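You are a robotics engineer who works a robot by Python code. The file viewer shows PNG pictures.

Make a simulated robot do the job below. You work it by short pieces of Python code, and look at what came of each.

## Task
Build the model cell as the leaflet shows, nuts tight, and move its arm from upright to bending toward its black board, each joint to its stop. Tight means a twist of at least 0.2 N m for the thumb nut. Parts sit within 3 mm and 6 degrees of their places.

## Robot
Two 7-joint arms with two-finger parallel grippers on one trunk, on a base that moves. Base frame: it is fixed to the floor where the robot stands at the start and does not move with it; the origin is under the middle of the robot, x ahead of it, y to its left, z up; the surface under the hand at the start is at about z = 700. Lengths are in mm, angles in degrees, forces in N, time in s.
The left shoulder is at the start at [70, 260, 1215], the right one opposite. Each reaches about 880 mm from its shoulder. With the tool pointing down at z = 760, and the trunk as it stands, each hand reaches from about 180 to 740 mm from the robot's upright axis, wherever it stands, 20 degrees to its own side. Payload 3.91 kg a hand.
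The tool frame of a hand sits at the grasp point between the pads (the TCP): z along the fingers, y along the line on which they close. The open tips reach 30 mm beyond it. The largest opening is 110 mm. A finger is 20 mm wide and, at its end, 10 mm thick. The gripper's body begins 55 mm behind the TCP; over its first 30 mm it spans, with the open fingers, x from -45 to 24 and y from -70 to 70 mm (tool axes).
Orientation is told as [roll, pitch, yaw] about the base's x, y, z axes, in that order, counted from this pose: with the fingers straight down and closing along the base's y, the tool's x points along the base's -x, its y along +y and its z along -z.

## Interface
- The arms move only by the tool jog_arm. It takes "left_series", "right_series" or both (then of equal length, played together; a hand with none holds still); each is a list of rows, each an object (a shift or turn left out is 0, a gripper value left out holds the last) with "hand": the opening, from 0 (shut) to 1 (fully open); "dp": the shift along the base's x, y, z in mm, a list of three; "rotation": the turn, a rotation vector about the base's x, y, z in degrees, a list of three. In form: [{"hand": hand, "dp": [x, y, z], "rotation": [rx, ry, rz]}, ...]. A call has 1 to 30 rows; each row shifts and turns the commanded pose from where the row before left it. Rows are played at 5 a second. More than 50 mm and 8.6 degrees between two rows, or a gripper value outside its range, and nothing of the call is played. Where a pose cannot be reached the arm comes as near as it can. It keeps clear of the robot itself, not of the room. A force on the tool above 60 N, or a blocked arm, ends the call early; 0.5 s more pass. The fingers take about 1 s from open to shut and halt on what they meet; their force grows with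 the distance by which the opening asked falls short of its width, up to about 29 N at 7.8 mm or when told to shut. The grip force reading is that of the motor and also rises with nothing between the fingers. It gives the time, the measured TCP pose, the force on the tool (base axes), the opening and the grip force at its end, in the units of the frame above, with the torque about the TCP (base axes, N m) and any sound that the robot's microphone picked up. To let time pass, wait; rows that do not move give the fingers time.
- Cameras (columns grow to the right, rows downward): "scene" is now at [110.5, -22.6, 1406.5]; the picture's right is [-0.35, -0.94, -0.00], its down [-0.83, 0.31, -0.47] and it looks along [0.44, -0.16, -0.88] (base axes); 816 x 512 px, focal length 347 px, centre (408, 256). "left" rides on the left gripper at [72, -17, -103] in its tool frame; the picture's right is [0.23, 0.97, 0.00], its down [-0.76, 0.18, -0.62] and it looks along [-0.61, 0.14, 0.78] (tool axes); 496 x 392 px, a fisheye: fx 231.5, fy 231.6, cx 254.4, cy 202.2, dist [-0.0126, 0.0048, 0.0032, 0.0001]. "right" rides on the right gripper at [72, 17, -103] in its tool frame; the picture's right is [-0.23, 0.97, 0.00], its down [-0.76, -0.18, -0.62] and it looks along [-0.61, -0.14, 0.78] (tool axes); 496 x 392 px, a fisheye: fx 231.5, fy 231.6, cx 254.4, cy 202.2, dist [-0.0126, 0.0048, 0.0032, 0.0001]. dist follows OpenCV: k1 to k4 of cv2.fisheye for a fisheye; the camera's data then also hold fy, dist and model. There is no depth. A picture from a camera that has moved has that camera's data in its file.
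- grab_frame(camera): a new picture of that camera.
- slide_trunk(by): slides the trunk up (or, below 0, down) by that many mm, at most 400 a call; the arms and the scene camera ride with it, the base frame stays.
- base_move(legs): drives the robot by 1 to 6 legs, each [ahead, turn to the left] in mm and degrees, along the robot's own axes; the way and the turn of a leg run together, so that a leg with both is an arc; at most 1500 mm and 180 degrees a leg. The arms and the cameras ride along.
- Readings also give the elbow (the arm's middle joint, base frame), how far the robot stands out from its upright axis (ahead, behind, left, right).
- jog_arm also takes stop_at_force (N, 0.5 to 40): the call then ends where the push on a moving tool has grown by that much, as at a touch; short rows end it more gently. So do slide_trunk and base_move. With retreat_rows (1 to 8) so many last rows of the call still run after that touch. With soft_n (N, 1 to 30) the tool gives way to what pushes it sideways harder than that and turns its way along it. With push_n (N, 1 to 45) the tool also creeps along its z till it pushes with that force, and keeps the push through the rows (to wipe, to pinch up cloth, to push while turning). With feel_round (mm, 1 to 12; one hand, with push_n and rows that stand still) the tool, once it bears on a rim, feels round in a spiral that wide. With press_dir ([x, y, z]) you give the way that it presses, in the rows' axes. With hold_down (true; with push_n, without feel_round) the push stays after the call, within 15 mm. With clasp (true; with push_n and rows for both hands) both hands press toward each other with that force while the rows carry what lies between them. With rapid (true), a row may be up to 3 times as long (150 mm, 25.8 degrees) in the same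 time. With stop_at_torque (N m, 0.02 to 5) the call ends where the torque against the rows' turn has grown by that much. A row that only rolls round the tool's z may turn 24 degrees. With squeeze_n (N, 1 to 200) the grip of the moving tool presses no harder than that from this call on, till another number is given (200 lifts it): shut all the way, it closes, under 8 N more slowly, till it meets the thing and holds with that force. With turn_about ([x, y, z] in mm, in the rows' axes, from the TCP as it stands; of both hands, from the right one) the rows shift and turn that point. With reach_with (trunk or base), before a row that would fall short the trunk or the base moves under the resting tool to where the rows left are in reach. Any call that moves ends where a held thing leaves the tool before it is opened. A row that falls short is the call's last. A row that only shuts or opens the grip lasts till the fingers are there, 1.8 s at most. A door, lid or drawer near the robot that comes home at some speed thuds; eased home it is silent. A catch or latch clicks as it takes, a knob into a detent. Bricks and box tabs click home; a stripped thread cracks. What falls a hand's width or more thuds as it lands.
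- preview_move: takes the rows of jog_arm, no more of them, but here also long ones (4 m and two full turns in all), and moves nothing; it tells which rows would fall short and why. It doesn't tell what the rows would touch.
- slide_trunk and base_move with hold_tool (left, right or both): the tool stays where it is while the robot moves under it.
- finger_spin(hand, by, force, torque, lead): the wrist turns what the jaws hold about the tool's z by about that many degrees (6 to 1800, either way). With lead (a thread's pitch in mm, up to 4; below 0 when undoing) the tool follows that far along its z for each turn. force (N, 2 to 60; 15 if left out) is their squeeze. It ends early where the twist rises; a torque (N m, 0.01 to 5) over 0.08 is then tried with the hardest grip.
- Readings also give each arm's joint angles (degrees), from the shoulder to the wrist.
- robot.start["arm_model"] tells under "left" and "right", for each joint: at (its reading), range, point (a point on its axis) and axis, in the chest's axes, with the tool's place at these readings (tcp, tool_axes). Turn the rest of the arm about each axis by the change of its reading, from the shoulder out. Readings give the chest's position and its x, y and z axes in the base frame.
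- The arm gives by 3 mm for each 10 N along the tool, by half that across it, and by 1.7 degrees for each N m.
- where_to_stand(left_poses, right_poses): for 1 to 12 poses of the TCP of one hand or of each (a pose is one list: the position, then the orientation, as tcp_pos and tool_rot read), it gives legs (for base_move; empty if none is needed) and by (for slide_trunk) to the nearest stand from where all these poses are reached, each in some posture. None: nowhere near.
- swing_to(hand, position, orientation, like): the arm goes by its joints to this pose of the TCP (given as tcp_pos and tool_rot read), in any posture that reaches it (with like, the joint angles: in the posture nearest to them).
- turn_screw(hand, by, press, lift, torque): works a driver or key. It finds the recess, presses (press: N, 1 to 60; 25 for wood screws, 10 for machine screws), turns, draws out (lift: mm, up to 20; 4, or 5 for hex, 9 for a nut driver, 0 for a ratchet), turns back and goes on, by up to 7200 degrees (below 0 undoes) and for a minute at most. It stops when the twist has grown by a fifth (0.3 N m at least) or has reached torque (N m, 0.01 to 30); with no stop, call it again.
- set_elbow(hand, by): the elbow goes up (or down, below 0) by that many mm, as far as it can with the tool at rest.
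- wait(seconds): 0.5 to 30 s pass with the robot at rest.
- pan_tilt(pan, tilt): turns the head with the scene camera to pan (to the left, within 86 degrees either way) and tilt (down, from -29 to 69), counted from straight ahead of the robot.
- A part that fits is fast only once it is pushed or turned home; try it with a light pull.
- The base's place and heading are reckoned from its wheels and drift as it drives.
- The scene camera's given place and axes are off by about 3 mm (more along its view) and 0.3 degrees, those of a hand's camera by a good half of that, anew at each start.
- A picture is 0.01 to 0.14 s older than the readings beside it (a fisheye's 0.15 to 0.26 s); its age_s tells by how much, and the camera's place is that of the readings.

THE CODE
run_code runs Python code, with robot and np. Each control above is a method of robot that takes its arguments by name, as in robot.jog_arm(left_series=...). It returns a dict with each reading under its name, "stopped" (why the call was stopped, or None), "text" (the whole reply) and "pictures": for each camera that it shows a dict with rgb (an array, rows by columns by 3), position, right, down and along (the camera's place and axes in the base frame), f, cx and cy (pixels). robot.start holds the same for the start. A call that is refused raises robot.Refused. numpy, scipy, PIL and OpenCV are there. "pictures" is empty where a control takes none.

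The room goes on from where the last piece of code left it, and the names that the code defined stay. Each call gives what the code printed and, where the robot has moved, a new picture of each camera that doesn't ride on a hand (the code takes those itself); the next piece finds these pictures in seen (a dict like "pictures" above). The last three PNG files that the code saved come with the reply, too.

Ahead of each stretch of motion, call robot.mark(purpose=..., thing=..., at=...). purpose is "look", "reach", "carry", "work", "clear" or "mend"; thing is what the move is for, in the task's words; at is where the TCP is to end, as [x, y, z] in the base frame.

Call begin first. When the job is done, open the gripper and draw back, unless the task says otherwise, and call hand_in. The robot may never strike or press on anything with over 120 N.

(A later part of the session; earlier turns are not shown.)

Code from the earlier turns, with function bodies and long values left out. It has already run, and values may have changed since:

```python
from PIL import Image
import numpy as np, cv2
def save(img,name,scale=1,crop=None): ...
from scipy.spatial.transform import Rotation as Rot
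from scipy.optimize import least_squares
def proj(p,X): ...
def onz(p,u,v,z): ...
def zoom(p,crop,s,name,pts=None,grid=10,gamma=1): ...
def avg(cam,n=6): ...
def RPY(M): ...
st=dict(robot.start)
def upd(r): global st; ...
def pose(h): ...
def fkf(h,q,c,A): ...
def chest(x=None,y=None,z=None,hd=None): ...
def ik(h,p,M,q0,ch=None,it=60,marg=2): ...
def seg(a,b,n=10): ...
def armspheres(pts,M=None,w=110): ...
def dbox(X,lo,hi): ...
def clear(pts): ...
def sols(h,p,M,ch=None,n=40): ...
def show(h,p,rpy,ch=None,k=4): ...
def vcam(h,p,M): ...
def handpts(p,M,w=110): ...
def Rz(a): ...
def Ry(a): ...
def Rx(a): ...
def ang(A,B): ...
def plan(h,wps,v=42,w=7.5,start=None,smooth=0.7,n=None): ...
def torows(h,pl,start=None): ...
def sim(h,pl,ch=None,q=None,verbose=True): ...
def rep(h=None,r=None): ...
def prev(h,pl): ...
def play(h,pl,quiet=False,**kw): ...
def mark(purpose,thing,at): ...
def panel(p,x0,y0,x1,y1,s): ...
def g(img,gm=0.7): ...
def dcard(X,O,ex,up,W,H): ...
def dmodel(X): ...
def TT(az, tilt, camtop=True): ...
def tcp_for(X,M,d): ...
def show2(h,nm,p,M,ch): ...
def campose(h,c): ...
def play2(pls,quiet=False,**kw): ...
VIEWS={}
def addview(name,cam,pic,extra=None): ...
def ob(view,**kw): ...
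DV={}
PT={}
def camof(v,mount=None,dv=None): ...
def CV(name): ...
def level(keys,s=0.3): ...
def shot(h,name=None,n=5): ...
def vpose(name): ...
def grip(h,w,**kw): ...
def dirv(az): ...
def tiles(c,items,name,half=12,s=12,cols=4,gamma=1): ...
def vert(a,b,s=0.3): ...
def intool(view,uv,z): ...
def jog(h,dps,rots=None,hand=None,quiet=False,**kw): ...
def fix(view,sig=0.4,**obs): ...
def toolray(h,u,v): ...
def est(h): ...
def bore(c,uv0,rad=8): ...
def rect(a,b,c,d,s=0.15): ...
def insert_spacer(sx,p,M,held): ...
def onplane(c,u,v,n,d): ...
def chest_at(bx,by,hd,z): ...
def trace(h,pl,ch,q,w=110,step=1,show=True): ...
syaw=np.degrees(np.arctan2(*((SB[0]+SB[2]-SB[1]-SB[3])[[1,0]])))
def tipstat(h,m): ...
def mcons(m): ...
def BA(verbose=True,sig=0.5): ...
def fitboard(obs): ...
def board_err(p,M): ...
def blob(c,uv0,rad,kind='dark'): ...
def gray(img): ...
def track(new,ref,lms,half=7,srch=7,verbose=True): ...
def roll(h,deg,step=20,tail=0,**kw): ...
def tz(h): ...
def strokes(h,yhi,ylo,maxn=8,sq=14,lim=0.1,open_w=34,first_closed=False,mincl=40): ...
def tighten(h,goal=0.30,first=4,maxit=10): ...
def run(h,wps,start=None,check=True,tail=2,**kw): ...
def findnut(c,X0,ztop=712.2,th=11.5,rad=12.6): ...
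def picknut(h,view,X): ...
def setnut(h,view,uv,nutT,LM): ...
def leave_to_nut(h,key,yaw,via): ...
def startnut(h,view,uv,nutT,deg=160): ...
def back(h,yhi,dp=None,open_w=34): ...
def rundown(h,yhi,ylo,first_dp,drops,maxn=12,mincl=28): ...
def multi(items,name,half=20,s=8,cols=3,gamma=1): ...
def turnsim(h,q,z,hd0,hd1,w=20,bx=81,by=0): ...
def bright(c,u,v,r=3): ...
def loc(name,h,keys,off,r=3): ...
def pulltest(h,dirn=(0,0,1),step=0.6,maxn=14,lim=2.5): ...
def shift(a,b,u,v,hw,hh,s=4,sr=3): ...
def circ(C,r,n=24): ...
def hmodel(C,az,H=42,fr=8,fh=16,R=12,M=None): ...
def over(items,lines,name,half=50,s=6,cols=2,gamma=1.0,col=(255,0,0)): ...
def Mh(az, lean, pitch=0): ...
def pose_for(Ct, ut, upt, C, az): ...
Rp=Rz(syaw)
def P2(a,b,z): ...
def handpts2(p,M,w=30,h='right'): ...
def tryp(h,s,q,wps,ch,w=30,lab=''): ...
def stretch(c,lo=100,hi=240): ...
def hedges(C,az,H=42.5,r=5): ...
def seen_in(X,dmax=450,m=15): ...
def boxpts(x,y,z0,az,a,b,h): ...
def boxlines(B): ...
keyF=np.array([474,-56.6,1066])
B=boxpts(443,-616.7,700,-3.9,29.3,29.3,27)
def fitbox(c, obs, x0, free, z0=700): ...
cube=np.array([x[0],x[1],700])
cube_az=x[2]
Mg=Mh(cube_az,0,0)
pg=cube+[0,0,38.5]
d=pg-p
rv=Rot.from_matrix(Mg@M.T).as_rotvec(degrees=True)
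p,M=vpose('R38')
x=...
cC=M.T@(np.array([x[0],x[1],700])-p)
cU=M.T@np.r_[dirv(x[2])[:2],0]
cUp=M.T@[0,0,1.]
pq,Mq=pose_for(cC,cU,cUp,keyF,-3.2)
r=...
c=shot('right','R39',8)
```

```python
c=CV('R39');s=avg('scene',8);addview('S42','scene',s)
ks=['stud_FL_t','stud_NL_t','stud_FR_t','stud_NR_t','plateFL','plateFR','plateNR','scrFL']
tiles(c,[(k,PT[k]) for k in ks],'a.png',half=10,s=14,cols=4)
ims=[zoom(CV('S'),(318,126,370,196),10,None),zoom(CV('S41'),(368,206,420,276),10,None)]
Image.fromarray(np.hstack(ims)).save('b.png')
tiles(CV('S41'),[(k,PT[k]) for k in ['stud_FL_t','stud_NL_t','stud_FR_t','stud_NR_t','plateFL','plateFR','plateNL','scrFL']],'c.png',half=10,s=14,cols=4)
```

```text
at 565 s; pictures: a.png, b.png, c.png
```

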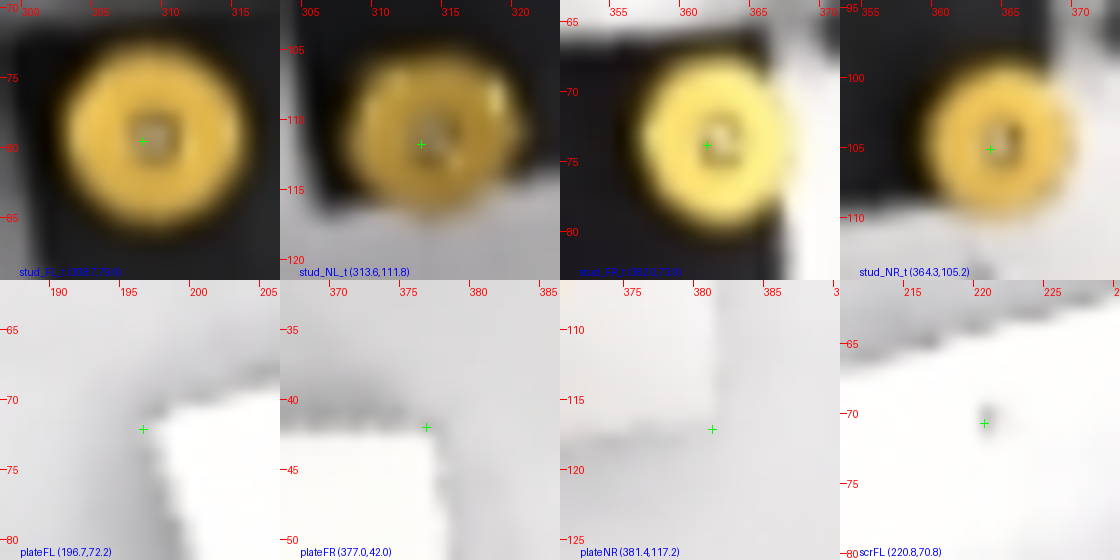

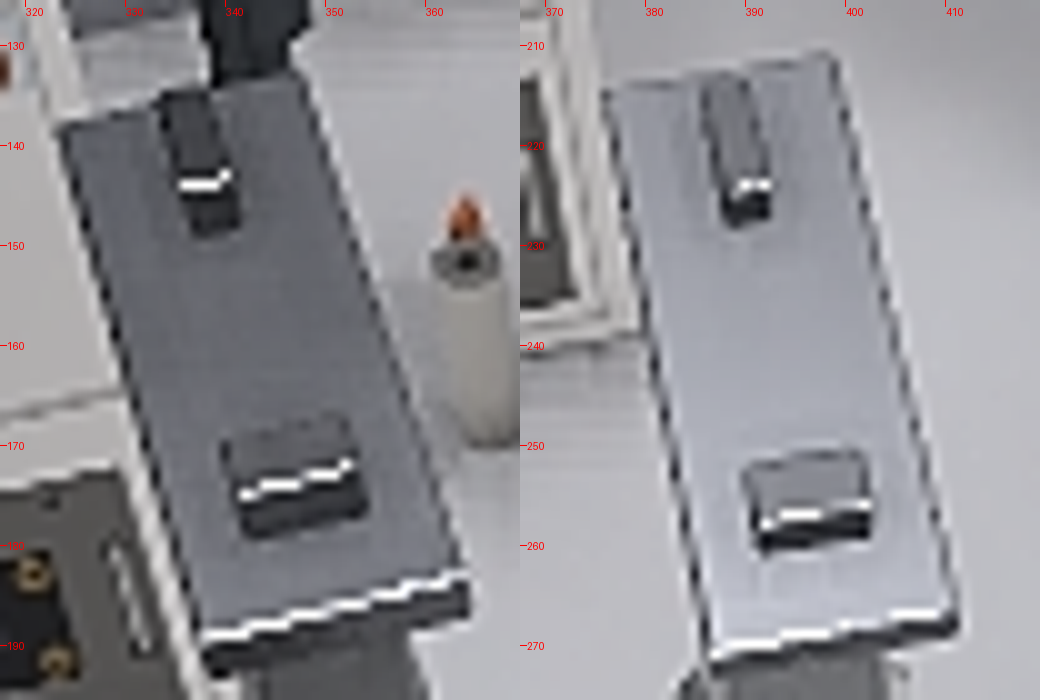

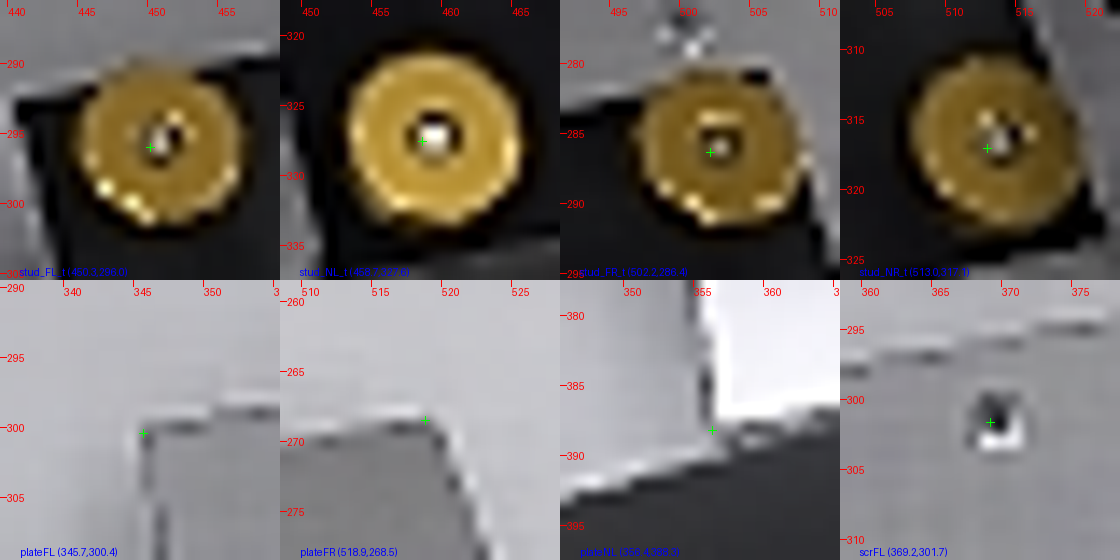

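```python
VIEWS['R39']['sig']=[2,2,1.2,.12,.12,.3];VIEWS['S41']['sig']=[2,2,1.5,.08,.08,.25]
fix('R39',stud_FL_t=(309.4,79.2),stud_NL_t=(314.3,111.3),stud_FR_t=(362.9,73.3),stud_NR_t=(365,104.7),plateFL=(197,71.3),plateFR=(377.5,42.2),plateNR=(381.7,116.8),scrFL=(221,70.4))
fix('S41',stud_FL_t=(451,295.5),stud_NL_t=(459.5,327.3),stud_FR_t=(502.8,286),stud_NR_t=(513.8,316.4),plateFL=(346,299.9),plateFR=(519.7,268.6),plateNL=(356.2,388),scrFL=(369.6,301.3))
def TP(x):
    cx,cy,z,az,L,W,fo,fl,fw,no,nl,nw,h=x;u=np.r_[dirv(az)[:2],0];n=np.cross([0,0,1],u);C=np.array([cx,cy,z]);D={}
    for i in(-1,1):
        for j in(-1,1):
            D['p',i,j]=C+i*L/2*u+j*W/2*n
            for k in(0,1):
                D['f',i,j,k]=C+(fo+i*fl/2)*u+j*fw/2*n+[0,0,k*h];D['n',i,j,k]=C+(no+i*nl/2)*u+j*nw/2*n+[0,0,k*h]
    return D
tobs={'S':{('p',1,1):(322.8,138),('p',1,-1):(347.5,132.4),('p',-1,1):(337.3,189.7),('p',-1,-1):(364,182.6),('f',-1,1,0):(336.5,149.5),('f',-1,-1,0):(341.8,148.4),('f',-1,1,1):(335.2,144.2),('f',-1,-1,1):(340.8,143),('f',1,1,1):(333,134.8),('f',1,-1,1):(338.2,133.7),
 ('n',-1,1,0):(342.5,179.7),('n',-1,-1,0):(354.5,176.6),('n',-1,1,1):(341.2,175.2),('n',-1,-1,1):(353.3,171.8),('n',1,1,1):(339.2,169.3),('n',1,-1,1):(351.2,166.3)},
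'S41':{('p',1,1):(375.8,214.3),('p',1,-1):(398.7,210.5),('p',-1,1):(386.2,271.2),('p',-1,-1):(411.4,266.3),('f',-1,1,0):(387.8,228.6),('f',-1,-1,0):(392.8,227.7),('f',-1,1,1):(387.4,224.7),('f',-1,-1,1):(392.4,223.8),('f',1,1,1):(385.3,213.2),('f',1,-1,1):(390,212.4),
 ('n',-1,1,0):(391.2,261),('n',-1,-1,0):(402.9,258.8),('n',-1,1,1):(390.8,258),('n',-1,-1,1):(402.7,255.7),('n',1,1,1):(389.6,252.2),('n',1,-1,1):(401.5,250.2)},
'R39':{('p',1,1):(219.3,115.5),('p',1,-1):(258.7,105.2),('f',1,1,0):(236.8,120.4),('f',1,-1,0):(245,118.3),('f',1,1,1):(236.2,124),('f',1,-1,1):(244.8,121.8)}}
def fitTP(x0,w={}):
    def f(x):
        D=TP(x);return np.concatenate([(proj(CV(v),D[k])-np.array(u))*w.get(v,1) for v in tobs for k,u in tobs[v].items()]+[[(x[3]-syaw)*1.0]])
    s=least_squares(f,x0);print(s.x.round(2),'rms',np.sqrt(np.mean(s.fun**2)).round(2),s.fun[-13:].round(1));return s.x
tp=fitTP([443,-55,1066,-3.2,94,33,30,19,7,-31,10,16,7]);D=TP(tp)
print(np.mean([D['f',i,j,0] for i in(-1,1) for j in(-1,1)],0),np.mean([D['n',i,j,0] for i in(-1,1) for j in(-1,1)],0),vpose('R39')[0])
```

```text
fix R39 [-0.84  1.37 -0.42  0.01  0.02  0.06] res [-0.  -0.1 -0.1  0.1 -0.2  0.2 -0.2  0.1  0.1  0.2  0.  -0.5  0.1  0.1  0.2 -0.2]
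fix S41 [-0.22  0.62 -1.51  0.    0.    0.09] res [-0.2  0.1 -0.3 -0.   0.1  0.1 -0.1  0.4  0.1  0.  -0.1 -0.4  0.5 -0.1  0.  -0.1]
Traceback (most recent call last):
  File "code159", line 4, in <module>
    fix('S41',stud_FL_t=(451,295.5),stud_NL_t=(459.5,327.3),stud_FR_t=(502.8,286),stud_NR_t=(513.8,316.4),plateFL=(346,299.9),plateFR=(519.7,268.6),plateNL=(356.2,388),scrFL=(369.6,301.3))
    ~~~^^^^^^^^^^^^^^^^^^^^^^^^^^^^^^^^^^^^^^^^^^^^^^^^^^^^^^^^^^^^^^^^^^^^^^^^^^^^^^^^^^^^^^^^^^^^^^^^^^^^^^^^^^^^^^^^^^^^^^^^^^^^^^^^^^^^^^^^^^^^^^^^^^^^^^^^^^^^^^^^^^^^^^^^^^^^^^^^^^^^^
  File "code21", line 8, in fix
    return vpose(view)
  File "code15", line 7, in vpose
    v=VIEWS[name];dv=DV.get(name,np.zeros(6));return v['p']+dv[:3],Rot.from_rotvec(np.radians(dv[3:])).as_matrix()@v['M']
                                                     ~^^^^^
KeyError: 'p'
at 565 s; pictures: none, as the robot has not moved
```

```python
def TP(x):
    cx,cy,z,az,L,W,fo,fl,fw,no,nl,nw,h=x;u=np.r_[dirv(az)[:2],0];n=np.cross([0,0,1],u);C=np.array([cx,cy,z]);D={}
    for i in(-1,1):
        for j in(-1,1):
            D['p',i,j]=C+i*L/2*u+j*W/2*n
            for k in(0,1):
                D['f',i,j,k]=C+(fo+i*fl/2)*u+j*fw/2*n+[0,0,k*h];D['n',i,j,k]=C+(no+i*nl/2)*u+j*nw/2*n+[0,0,k*h]
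    return D
tobs={'S':{('p',1,1):(322.8,138),('p',1,-1):(347.5,132.4),('p',-1,1):(337.3,189.7),('p',-1,-1):(364,182.6),('f',-1,1,0):(336.5,149.5),('f',-1,-1,0):(341.8,148.4),('f',-1,1,1):(335.2,144.2),('f',-1,-1,1):(340.8,143),('f',1,1,1):(333,134.8),('f',1,-1,1):(338.2,133.7),
 ('n',-1,1,0):(342.5,179.7),('n',-1,-1,0):(354.5,176.6),('n',-1,1,1):(341.2,175.2),('n',-1,-1,1):(353.3,171.8),('n',1,1,1):(339.2,169.3),('n',1,-1,1):(351.2,166.3)},
'S41':{('p',1,1):(375.8,214.3),('p',1,-1):(398.7,210.5),('p',-1,1):(386.2,271.2),('p',-1,-1):(411.4,266.3),('f',-1,1,0):(387.8,228.6),('f',-1,-1,0):(392.8,227.7),('f',-1,1,1):(387.4,224.7),('f',-1,-1,1):(392.4,223.8),('f',1,1,1):(385.3,213.2),('f',1,-1,1):(390,212.4),
 ('n',-1,1,0):(391.2,261),('n',-1,-1,0):(402.9,258.8),('n',-1,1,1):(390.8,258),('n',-1,-1,1):(402.7,255.7),('n',1,1,1):(389.6,252.2),('n',1,-1,1):(401.5,250.2)},
'R39':{('p',1,1):(219.3,115.5),('p',1,-1):(258.7,105.2),('f',1,1,0):(236.8,120.4),('f',1,-1,0):(245,118.3),('f',1,1,1):(236.2,124),('f',1,-1,1):(244.8,121.8)}}
def fitTP(x0,w={}):
    def f(x):
        D=TP(x);return np.concatenate([(proj(CV(v),D[k])-np.array(u))*w.get(v,1) for v in tobs for k,u in tobs[v].items()]+[[(x[3]-syaw)*1.0]])
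    s=least_squares(f,x0);print(s.x.round(2),'rms',np.sqrt(np.mean(s.fun**2)).round(2),s.fun[-13:].round(1));return s.x
tp=fitTP([443,-55,1066,-3.2,94,33,30,19,7,-31,10,16,7]);D=TP(tp)
print(np.mean([D['f',i,j,0] for i in(-1,1) for j in(-1,1)],0),np.mean([D['n',i,j,0] for i in(-1,1) for j in(-1,1)],0),vpose('R39')[0])
```

```text
[ 438.66  -54.46 1071.41   -3.2    90.75   33.03   28.25   18.4     6.91  -27.93    8.9    15.46    9.11] rms 0.38 [-1.2 -0.1 -0.2  0.4 -0.4 -0.  -0.2  0.1 -0.6  0.1 -0.5  0.2 -0. ]
[ 466.87  -56.04 1071.41] [ 410.78  -52.91 1071.41] [ 457.93  -62.29 1148.82]
at 565 s; pictures: none, as the robot has not moved
```

```python
keyF=np.mean([D['f',i,j,0] for i in(-1,1) for j in(-1,1)],0);keyN=np.mean([D['n',i,j,0] for i in(-1,1) for j in(-1,1)],0)
p,M=vpose('R39');pq,Mq=pose_for(cC,cU,cUp,keyF,-3.2)
d=pq+[0,0,15]-p;rv=Rot.from_matrix(Mq@M.T).as_rotvec(degrees=True);print(d,rv)
r=jog('right',[d*[.5,.5,.3],d*[.4,.4,.4],d*[.1,.1,.3],[0,0,0],[0,0,0]],rots=[rv*.6,rv*.4]+[[0,0,0]]*3)
c=shot('right','R40',8);DV['R40']=DV['R39'].copy();c=CV('R40')
zoom(c,(205,100,295,170),12,'a.png',pts=[D['p',1,1],D['p',1,-1]])
tiles(c,[(k,PT[k]) for k in ks],'b.png',half=10,s=14,cols=4)
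zoom(avg('scene',4),(350,190,450,300),8,'c.png')
```

```text
[  8.88   5.98 -24.68] [-0.16  0.09  0.29]
right t 566.1 tcp [465.7, -57.0, 1125.1] rot [-0.2, -0.1, 177.3] F [0.5, -0.2, -0.4] T [0.05, 0.0, -0.04] w 29.1 28.9 
   q [106.6, 6.7, -109.3, 123.9, -66.5, 4.3, 28.9] elb [522.5, -269.7, 1480.1] clr 111 chest [82.9, -0.4, 1382.9]
   left_mean force : [-0.15, -0.21, 0.29]
   right_mean force : [0.16, 0.31, -0.29]
   right joints allow a turn about the tool's z of : [140.0, -200.0]
at 566 s; pictures: scene, a.png, b.png, c.png
```

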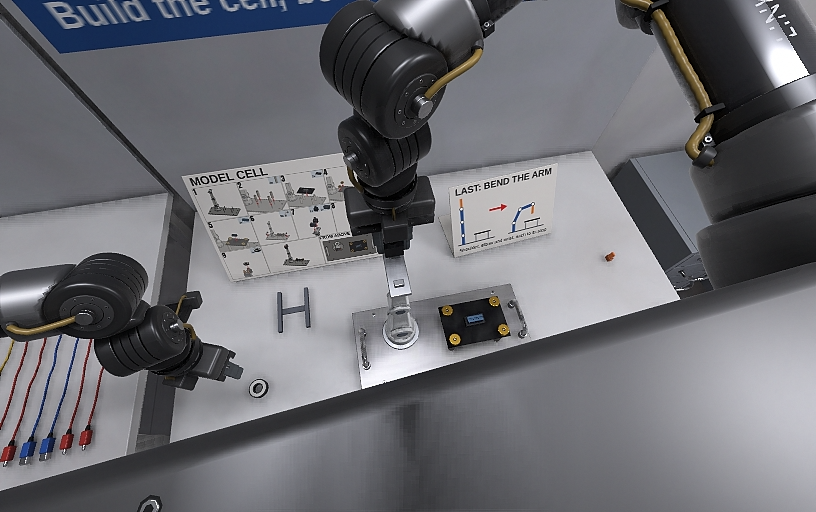

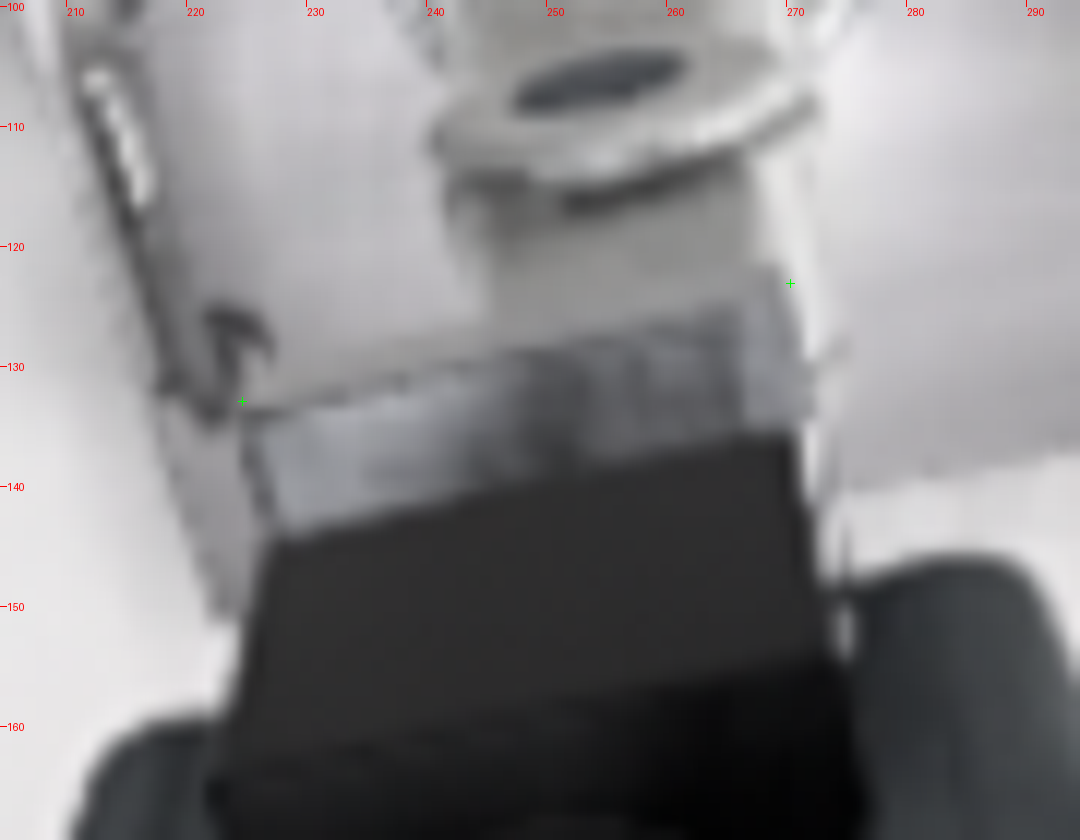

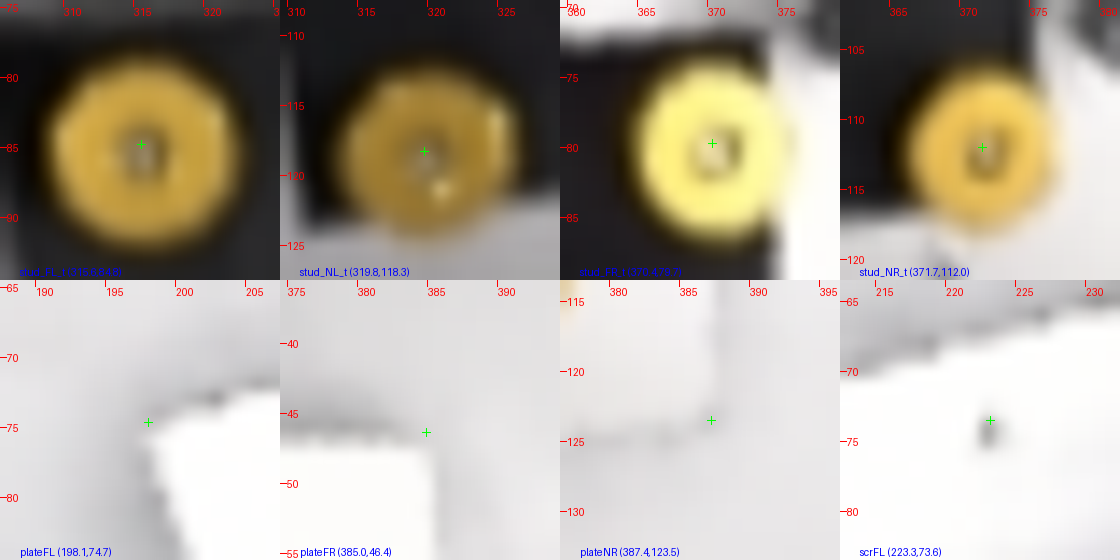

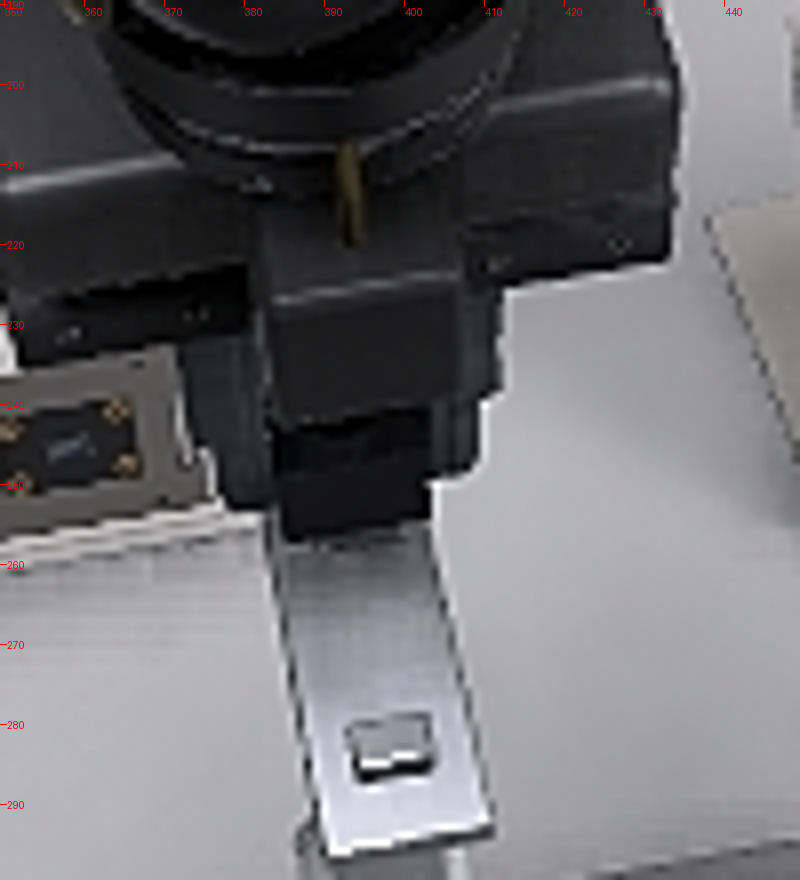

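```python
p,M=vpose('R40')
a=intool('R40',(224.5,134),tp[2]);b=intool('R40',(269.4,122.3),tp[2]);print(a,b,np.linalg.norm(a-b),np.degrees(np.arctan2(*(b-a)[:2])))
e=(a+b)/2-[17.1,0,0];print('key in tool',e,'cube',cC)
d=M@((e-cC)*[1,1,0]);print(d)
mark('work','camera cube',pq)
r=jog('right',[[d[0],d[1],-2]]+[[0,0,-2]]*9,stop_at_force=6)
c=shot('right','R41',6);DV['R41']=DV['R39'].copy();c=CV('R41');print(vpose('R41')[0],pq)
zoom(c,(205,100,295,170),12,'a.png',pts=[D['p',1,1],D['p',1,-1]])
zoom(avg('scene',4),(350,190,450,300),8,'c.png')
```

```text
[ 17.38 -17.17  53.29] [18.52 15.69 53.17] 32.882983553929904 1.9989376828444205
key in tool [ 0.85 -0.74 53.23] cube [ 0.17 -0.22 37.73]
[0.7  0.49 0.  ]
right t 567.7 tcp [468.0, -56.7, 1119.1] rot [-0.2, -0.2, 177.3] F [-1.1, 0.0, 0.3] T [-0.01, 0.04, 0.0] w 29.1 29.2 
   q [105.8, 6.5, -109.7, 123.3, -66.5, 3.6, 28.5] elb [525.0, -264.8, 1474.1] clr 105 chest [83.1, -0.2, 1382.8]
STOPPED stopped in row 5 (right hand): the force on the tool changed by as much as was asked; the commanded pose now lies on the row's line, as far along as the tool got
   right joints allow a turn about the tool's z of : [140.0, -200.0]
   stopped in row 5 (right hand) : the force on the tool changed by as much as was asked; the commanded pose now lies on the row's line, as far along as the tool got
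[ 467.44  -55.85 1118.55] [ 466.81  -56.31 1109.15]
at 568 s; pictures: scene, a.png, c.png
```

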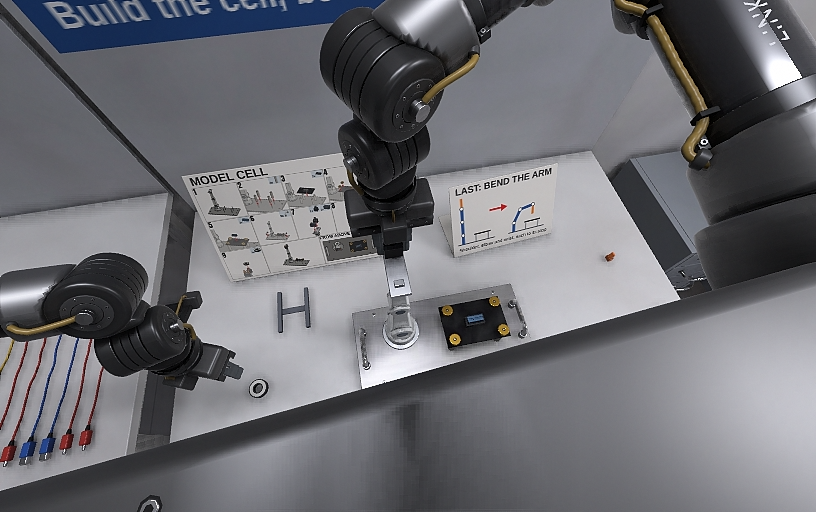

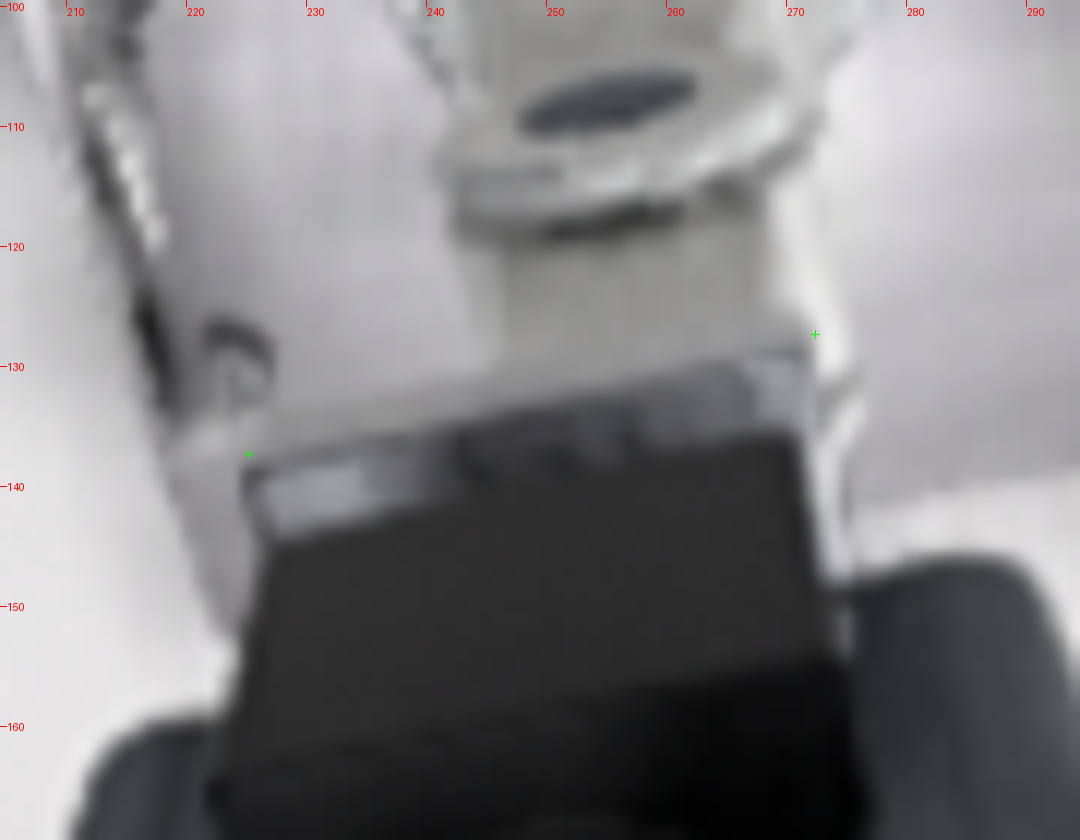

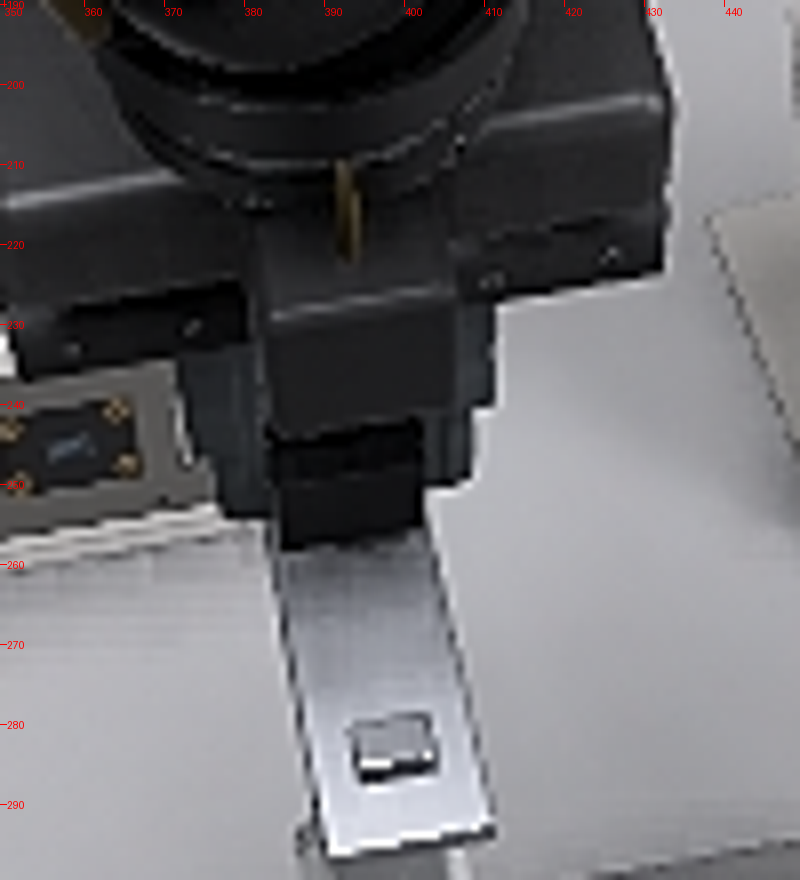

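```python
p,M=vpose('R41')
for zt in (46,47,48):
    zz=p[2]-zt
    a=intool('R41',(224.7,138.5),zz);b=intool('R41',(272,128.2),zz);print(zt,a,b,np.linalg.norm(a-b).round(2),np.degrees(np.arctan2(*(b-a)[:2])).round(1),(a+b)/2-[17.1,0,0])
for zt in (36.7,37.7,38.7):
    zz=p[2]-zt
    a=intool('R41',(226.5,144.8),zz);b=intool('R41',(270.6,135.3),zz);print('cube',zt,a,b,np.linalg.norm(a-b).round(2),np.degrees(np.arctan2(*(b-a)[:2])).round(1),(a+b)/2-[14.65,0,0])
# key's far end against the plate's far edge, in R39
c=CV('R39');z0=tp[2]
print([ (Rp.T@(onz(c,*u,z)-keyF)).round(1) for u,z in [((219.3,115.5),z0),((258.7,105.2),z0),((236.8,120.4),z0),((245,118.3),z0),((236.2,124),z0+9),((244.8,121.8),z0+9)]])
zoom(c,(228,110,258,146),28,'a.png')
```

```text
46 [ 16.69 -16.38  45.97] [16.51 16.6  45.88] 32.98 -0.3 [-0.5   0.11 45.92]
47 [ 16.32 -16.61  46.98] [16.13 16.6  46.88] 33.21 -0.3 [-0.88 -0.   46.93]
48 [ 15.94 -16.83  47.98] [15.76 16.6  47.88] 33.43 -0.3 [-1.25 -0.12 47.93]
cube 36.7 [ 15.56 -14.42  36.67] [15.4  14.8  36.59] 29.22 -0.3 [ 0.83  0.19 36.63]
cube 37.7 [ 15.15 -14.65  37.68] [14.99 14.78 37.59] 29.43 -0.3 [ 0.42  0.07 37.63]
cube 38.7 [ 14.74 -14.88  38.68] [14.58 14.77 38.59] 29.64 -0.3 [ 0.01 -0.06 38.63]
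[array([16.8, 15.6,  0. ]), array([ 17.4, -16.7,   0. ]), array([9.1, 3.1, 0. ]), array([ 9.2, -3.7,  0. ]), array([9.1, 3. , 9. ]), array([ 9.2, -3.9,  9. ])]
at 568 s; pictures: a.png
```

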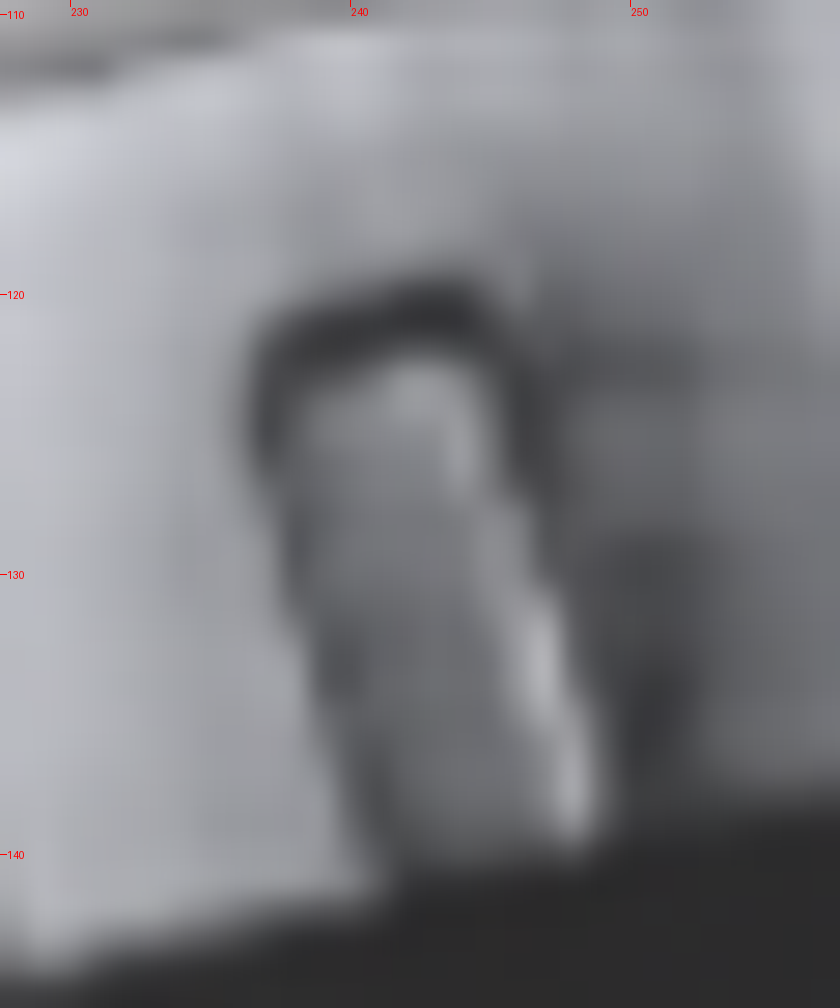

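```python
r=jog('right',[[-1.3,0.07,0.3],[0,0,0]]+[[0,0,-1.5]]*9,stop_at_force=6)
c=shot('right','R42',6);DV['R42']=DV['R39'].copy();c=CV('R42');print(vpose('R42')[0],pq)
zoom(c,(205,100,295,170),12,'a.png',pts=[D['p',1,1],D['p',1,-1]])
```

```text
right t 570.3 tcp [466.9, -57.2, 1109.5] rot [-0.3, -0.1, 177.4] F [-2.2, 2.0, -2.6] T [0.04, 0.04, 0.02] w 29.1 29.1 
   q [104.6, 6.5, -110.2, 123.5, -66.3, 2.2, 28.5] elb [524.9, -268.3, 1467.9] clr 96 chest [82.4, 0.8, 1382.8]
STOPPED stopped in row 11 (right hand): the force on the tool changed by as much as was asked; the commanded pose now lies on the row's line, as far along as the tool got
   right joints allow a turn about the tool's z of : [140.0, -200.0]
   heard : snap
   stopped in row 11 (right hand) : the force on the tool changed by as much as was asked; the commanded pose now lies on the row's line, as far along as the tool got
[ 466.37  -56.1  1109.1 ] [ 466.81  -56.31 1109.15]
at 570 s; pictures: scene, a.png
```

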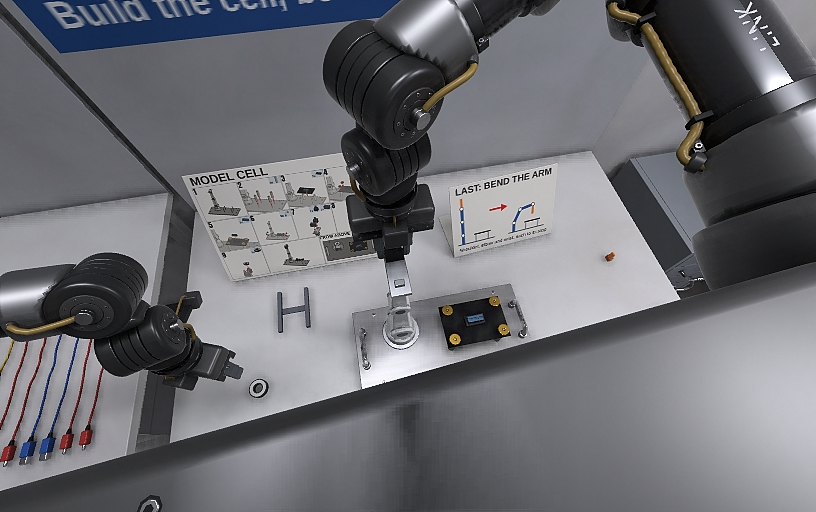

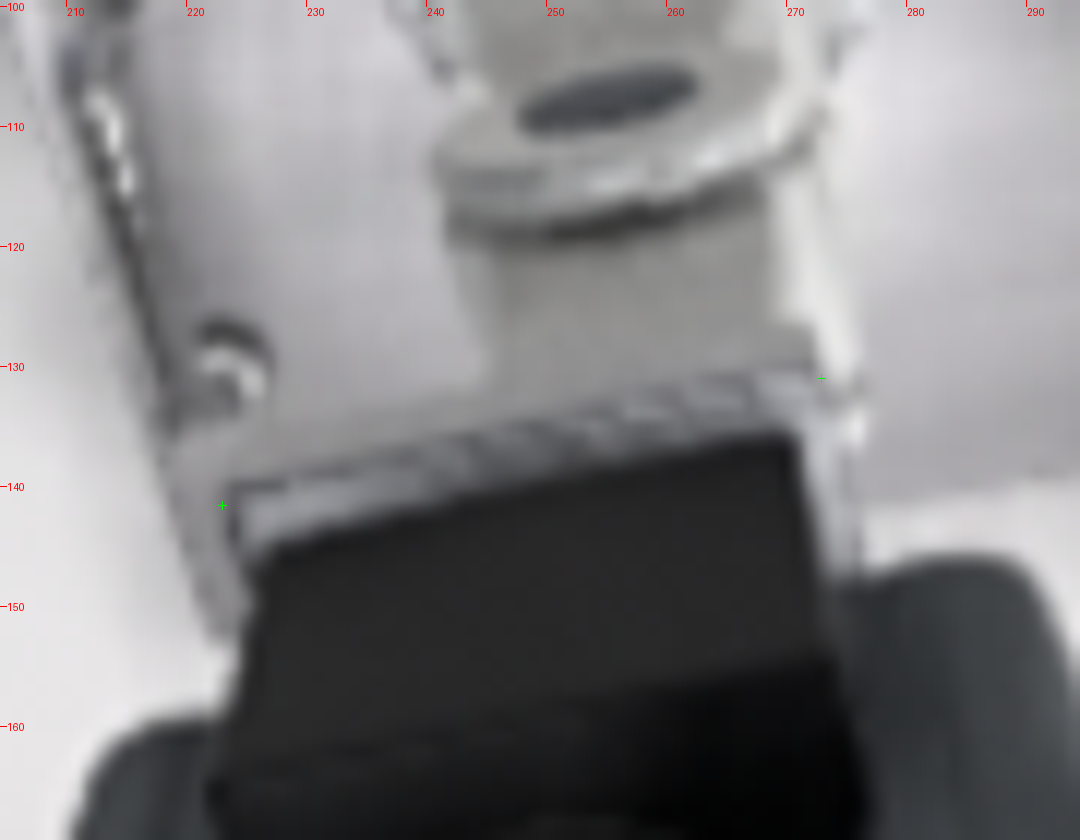

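```python
HEADTOP=1120
zoom(CV('R27'),(302,64,396,138),11,'a.png',gamma=0.7)
ch=chest();qr=np.array(st['right_joint angles']);sr=est('right')
blk=np.array([305,-736,700.])
for azp,mid in ((-160,-80),(20,10)):
    Mg=Mh(azp,0,0);pg=blk+[0,0,38]
    s1,q1=tryp('right',sr,qr,[(sr[0]+[0,0,50],None),([450,-200,1160],Mh(mid*0.4,0,0)),([380,-480,980],Mh(mid*1.3,0,0)),(pg+[0,15,70],Mg),(pg,Mg)],ch,lab='pick %d'%azp)
    Mq=Mh(-3.2,0,0);pq=keyN+[0,0,38]
    s1,q1=tryp('right',s1,q1,[(pg+[0,0,60],None),([380,-480,980],Mh(mid*1.3,0,0)),([420,-220,1150],Mh(mid*.3,0,0)),(pq+[0,-40,55],Mq),(pq+[0,0,40],None),(pq,None)],ch,lab='   place')
```

```text
pick -160 clr 69 0 err 5.6 q [  31.   58. -133.   33.    8.   29.   97.] elb [ 256. -564. 1182.]
   place clr 55 0 err 22.7 q [ 129.  -15. -140.  133.  -22.   -2.   42.] elb [ 448. -135. 1593.]
pick 20 clr 68 0 err 5.7 q [  31.   57. -135.   33.    9.   29.  -82.] elb [ 257. -564. 1182.]
   place clr 55 0 err 22.7 q [ 130.  -16. -140.  133.  -21.   -2.   42.] elb [ 446. -132. 1594.]
at 570 s; pictures: a.png
```

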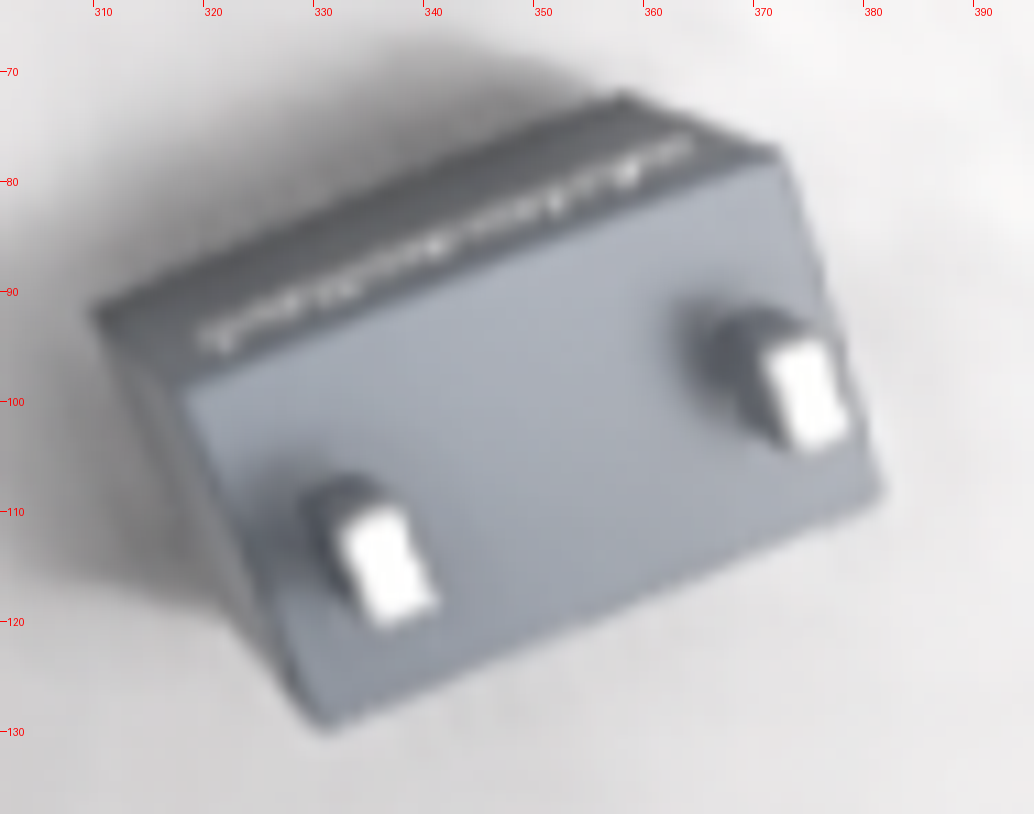

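```python
xb=fitbox(CV('R27'),{(1,1,0):(309.5,91.7),(1,-1,0):(358.5,71.7),(1,1,1):(318,99),(1,-1,1):(372.5,77.3),(-1,1,1):(330.7,130.5),(-1,-1,1):(382.3,108.7)},[305,-736,20,24,45,27],[0,1,2,3,4,5])
for u in [(336.5,115),(374.5,99.3)]:print(onz(CV('R27'),*u,734))
blk=np.array([xb[0],xb[1],700.])
for pit in (0,-10,-15,-20,-25):
    Mg=Mh(-160,0,pit);pg=tcp_for(blk+[0,0,17],Mg,20)
    s1,q1=tryp('right',sr,qr,[(sr[0]+[0,0,45],None),([460,-200,1150],Mh(-30,0,0)),([390,-480,980],Mh(-100,0,pit/2)),(pg+[0,15,70],Mg),(pg,Mg)],ch,lab='pick %d'%pit)
    Mq=Mh(-3.2,0,pit);pq=tcp_for(keyN+[0,0,17],Mq,20)
    s1,q1=tryp('right',s1,q1,[(pg+[0,0,60],None),([390,-480,980],Mh(-100,0,pit)),([425,-220,1130],Mh(-25,0,pit)),(pq+[0,-40,40],Mq),(pq+[0,0,35],None),(pq,None)],ch,lab='   place')
    pl=plan('right',[(sr[0]+[0,0,40],None),(pq+[0,0,35],Mq),(pq,Mq)],start=sr)
    print('     ',robot.preview_move(right_series=torows('right',pl,sr))['text'][:200])
```

```text
box [ 304.79 -737.77   17.81   25.32   43.53   25.13] res [ 0.2 -0.  -0.1  0.1 -0.2  0.2  0.3 -0.3  0.1 -0.2 -0.2  0.2]
[ 300.5  -722.95  734.  ]
[ 309.63 -751.2   734.  ]
pick 0 clr 67 0 err 0.0 q [  29.   57. -130.   32.    6.   30.   94.] elb [ 253. -563. 1179.]
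   place clr 54 0 err 14.2 q [ 128.  -14. -138.  133.  -24.   -2.   42.] elb [ 453. -141. 1588.]
      every row is in reach
pick -10 clr 68 0 err 0.1 q [  16.   55. -121.   19.   24.   35.  103.] elb [ 211. -552. 1149.]
   place clr 52 0 err 0.1 q [ 105.    6. -111.  127.  -60.    9.   33.] elb [ 526. -261. 1469.]
      every row is in reach
pick -15 clr 68 0 err 0.1 q [   9.   52. -100.   12.   18.   43.   89.] elb [ 197. -538. 1130.]
   place clr 118 0 err 257.8 q [  88.  -15. -145.   41.   82.  113.  122.] elb [ 514. -138. 1346.]
      every row is in reach
pick -20 clr 68 0 err 2.5 q [  8.  50. -77.   8.  -0.  49.  63.] elb [ 198. -539. 1131.]
   place clr 52 0 err 297.0 q [  69.  -21. -145.    4.  -82.   70.  -56.] elb [ 469. -101. 1236.]
      every row is in reach
pick -25 clr 68 0 err 11.8 q [  2.  55. -67.  19.   0.  46.  59.] elb [ 202. -522. 1114.]
   place clr 42 0 err 1.1 q [ 87.  12. -92. 115. -81.  20.  18.] elb [ 533. -299. 1363.]
      every row is in reach
at 570 s; pictures: scene
```

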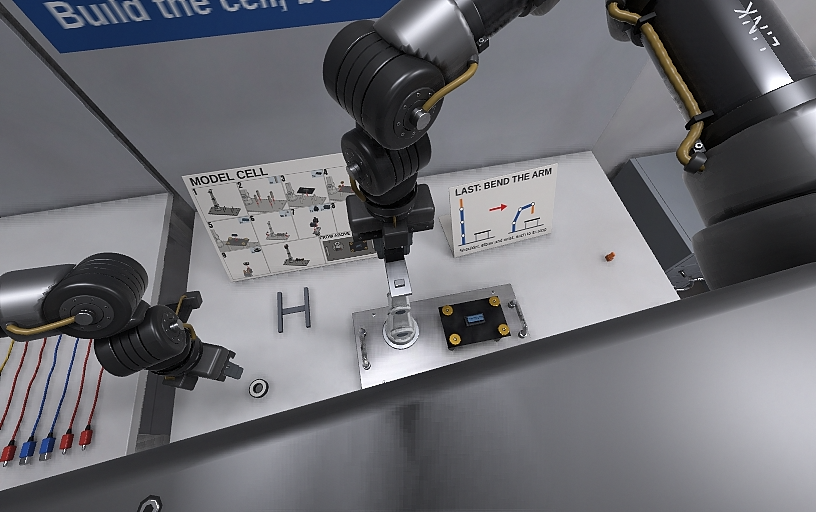

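```python
mark('clear','camera cube',[466,-57,1160])
r=jog('right',[[0.3,-0.3,-0.7],[0,0,0],[0,0,0]],hand=[None,38,44],quiet=True)
c=shot('right','R43',6)
Mg=Mh(xb[2]-180,0,-8);pg=tcp_for(blk+[0,0,17],Mg,20)
mark('reach','gripper block',pg)
p,M=est('right')
r=run('right',[(p+[0,-3,52],None,46,25),([460,-200,1150],Mh(-25,0,0),55),([395,-480,980],Mh(-100,0,-4),66),(tcp_for(blk+[0,0,17],Mg,105)+[5,25,0],Mg,68),(tcp_for(blk+[0,0,17],Mg,65),Mg,68,20)],v=45,w=8)
c=shot('right','R44',6)
over([('R44',blk+[0,0,20])],boxlines(boxpts(xb[0],xb[1],700,*xb[2:])),'a.png',half=60,s=9,cols=1,gamma=0.7)
zoom(CV('R43'),(200,100,310,230),8,'b.png',gamma=0.7)
```

```text
sim 27 rows; arm clr 63 hand clr 3 err 0.1 [  36.   67. -137.   48.   18.   23.   97.] [ 240. -599. 1237.]
right t 577.4 tcp [298.1, -738.5, 781.8] rot [0.4, -7.9, 17.8] F [-0.2, 0.4, 0.3] T [-0.01, -0.01, 0.02] w 67.1 0.0 
   q [31.3, 70.0, -121.1, 50.0, 6.7, 24.2, 85.9] elb [227.5, -605.3, 1242.3] clr 339 chest [82.2, -0.1, 1383.5]
   left_mean force : [0.16, -0.19, -0.5]
   right_mean force : [0.13, -0.32, 0.02]
   right joints allow a turn about the tool's z of : [360.0, -270.0]
at 577 s; pictures: scene, a.png, b.png
```

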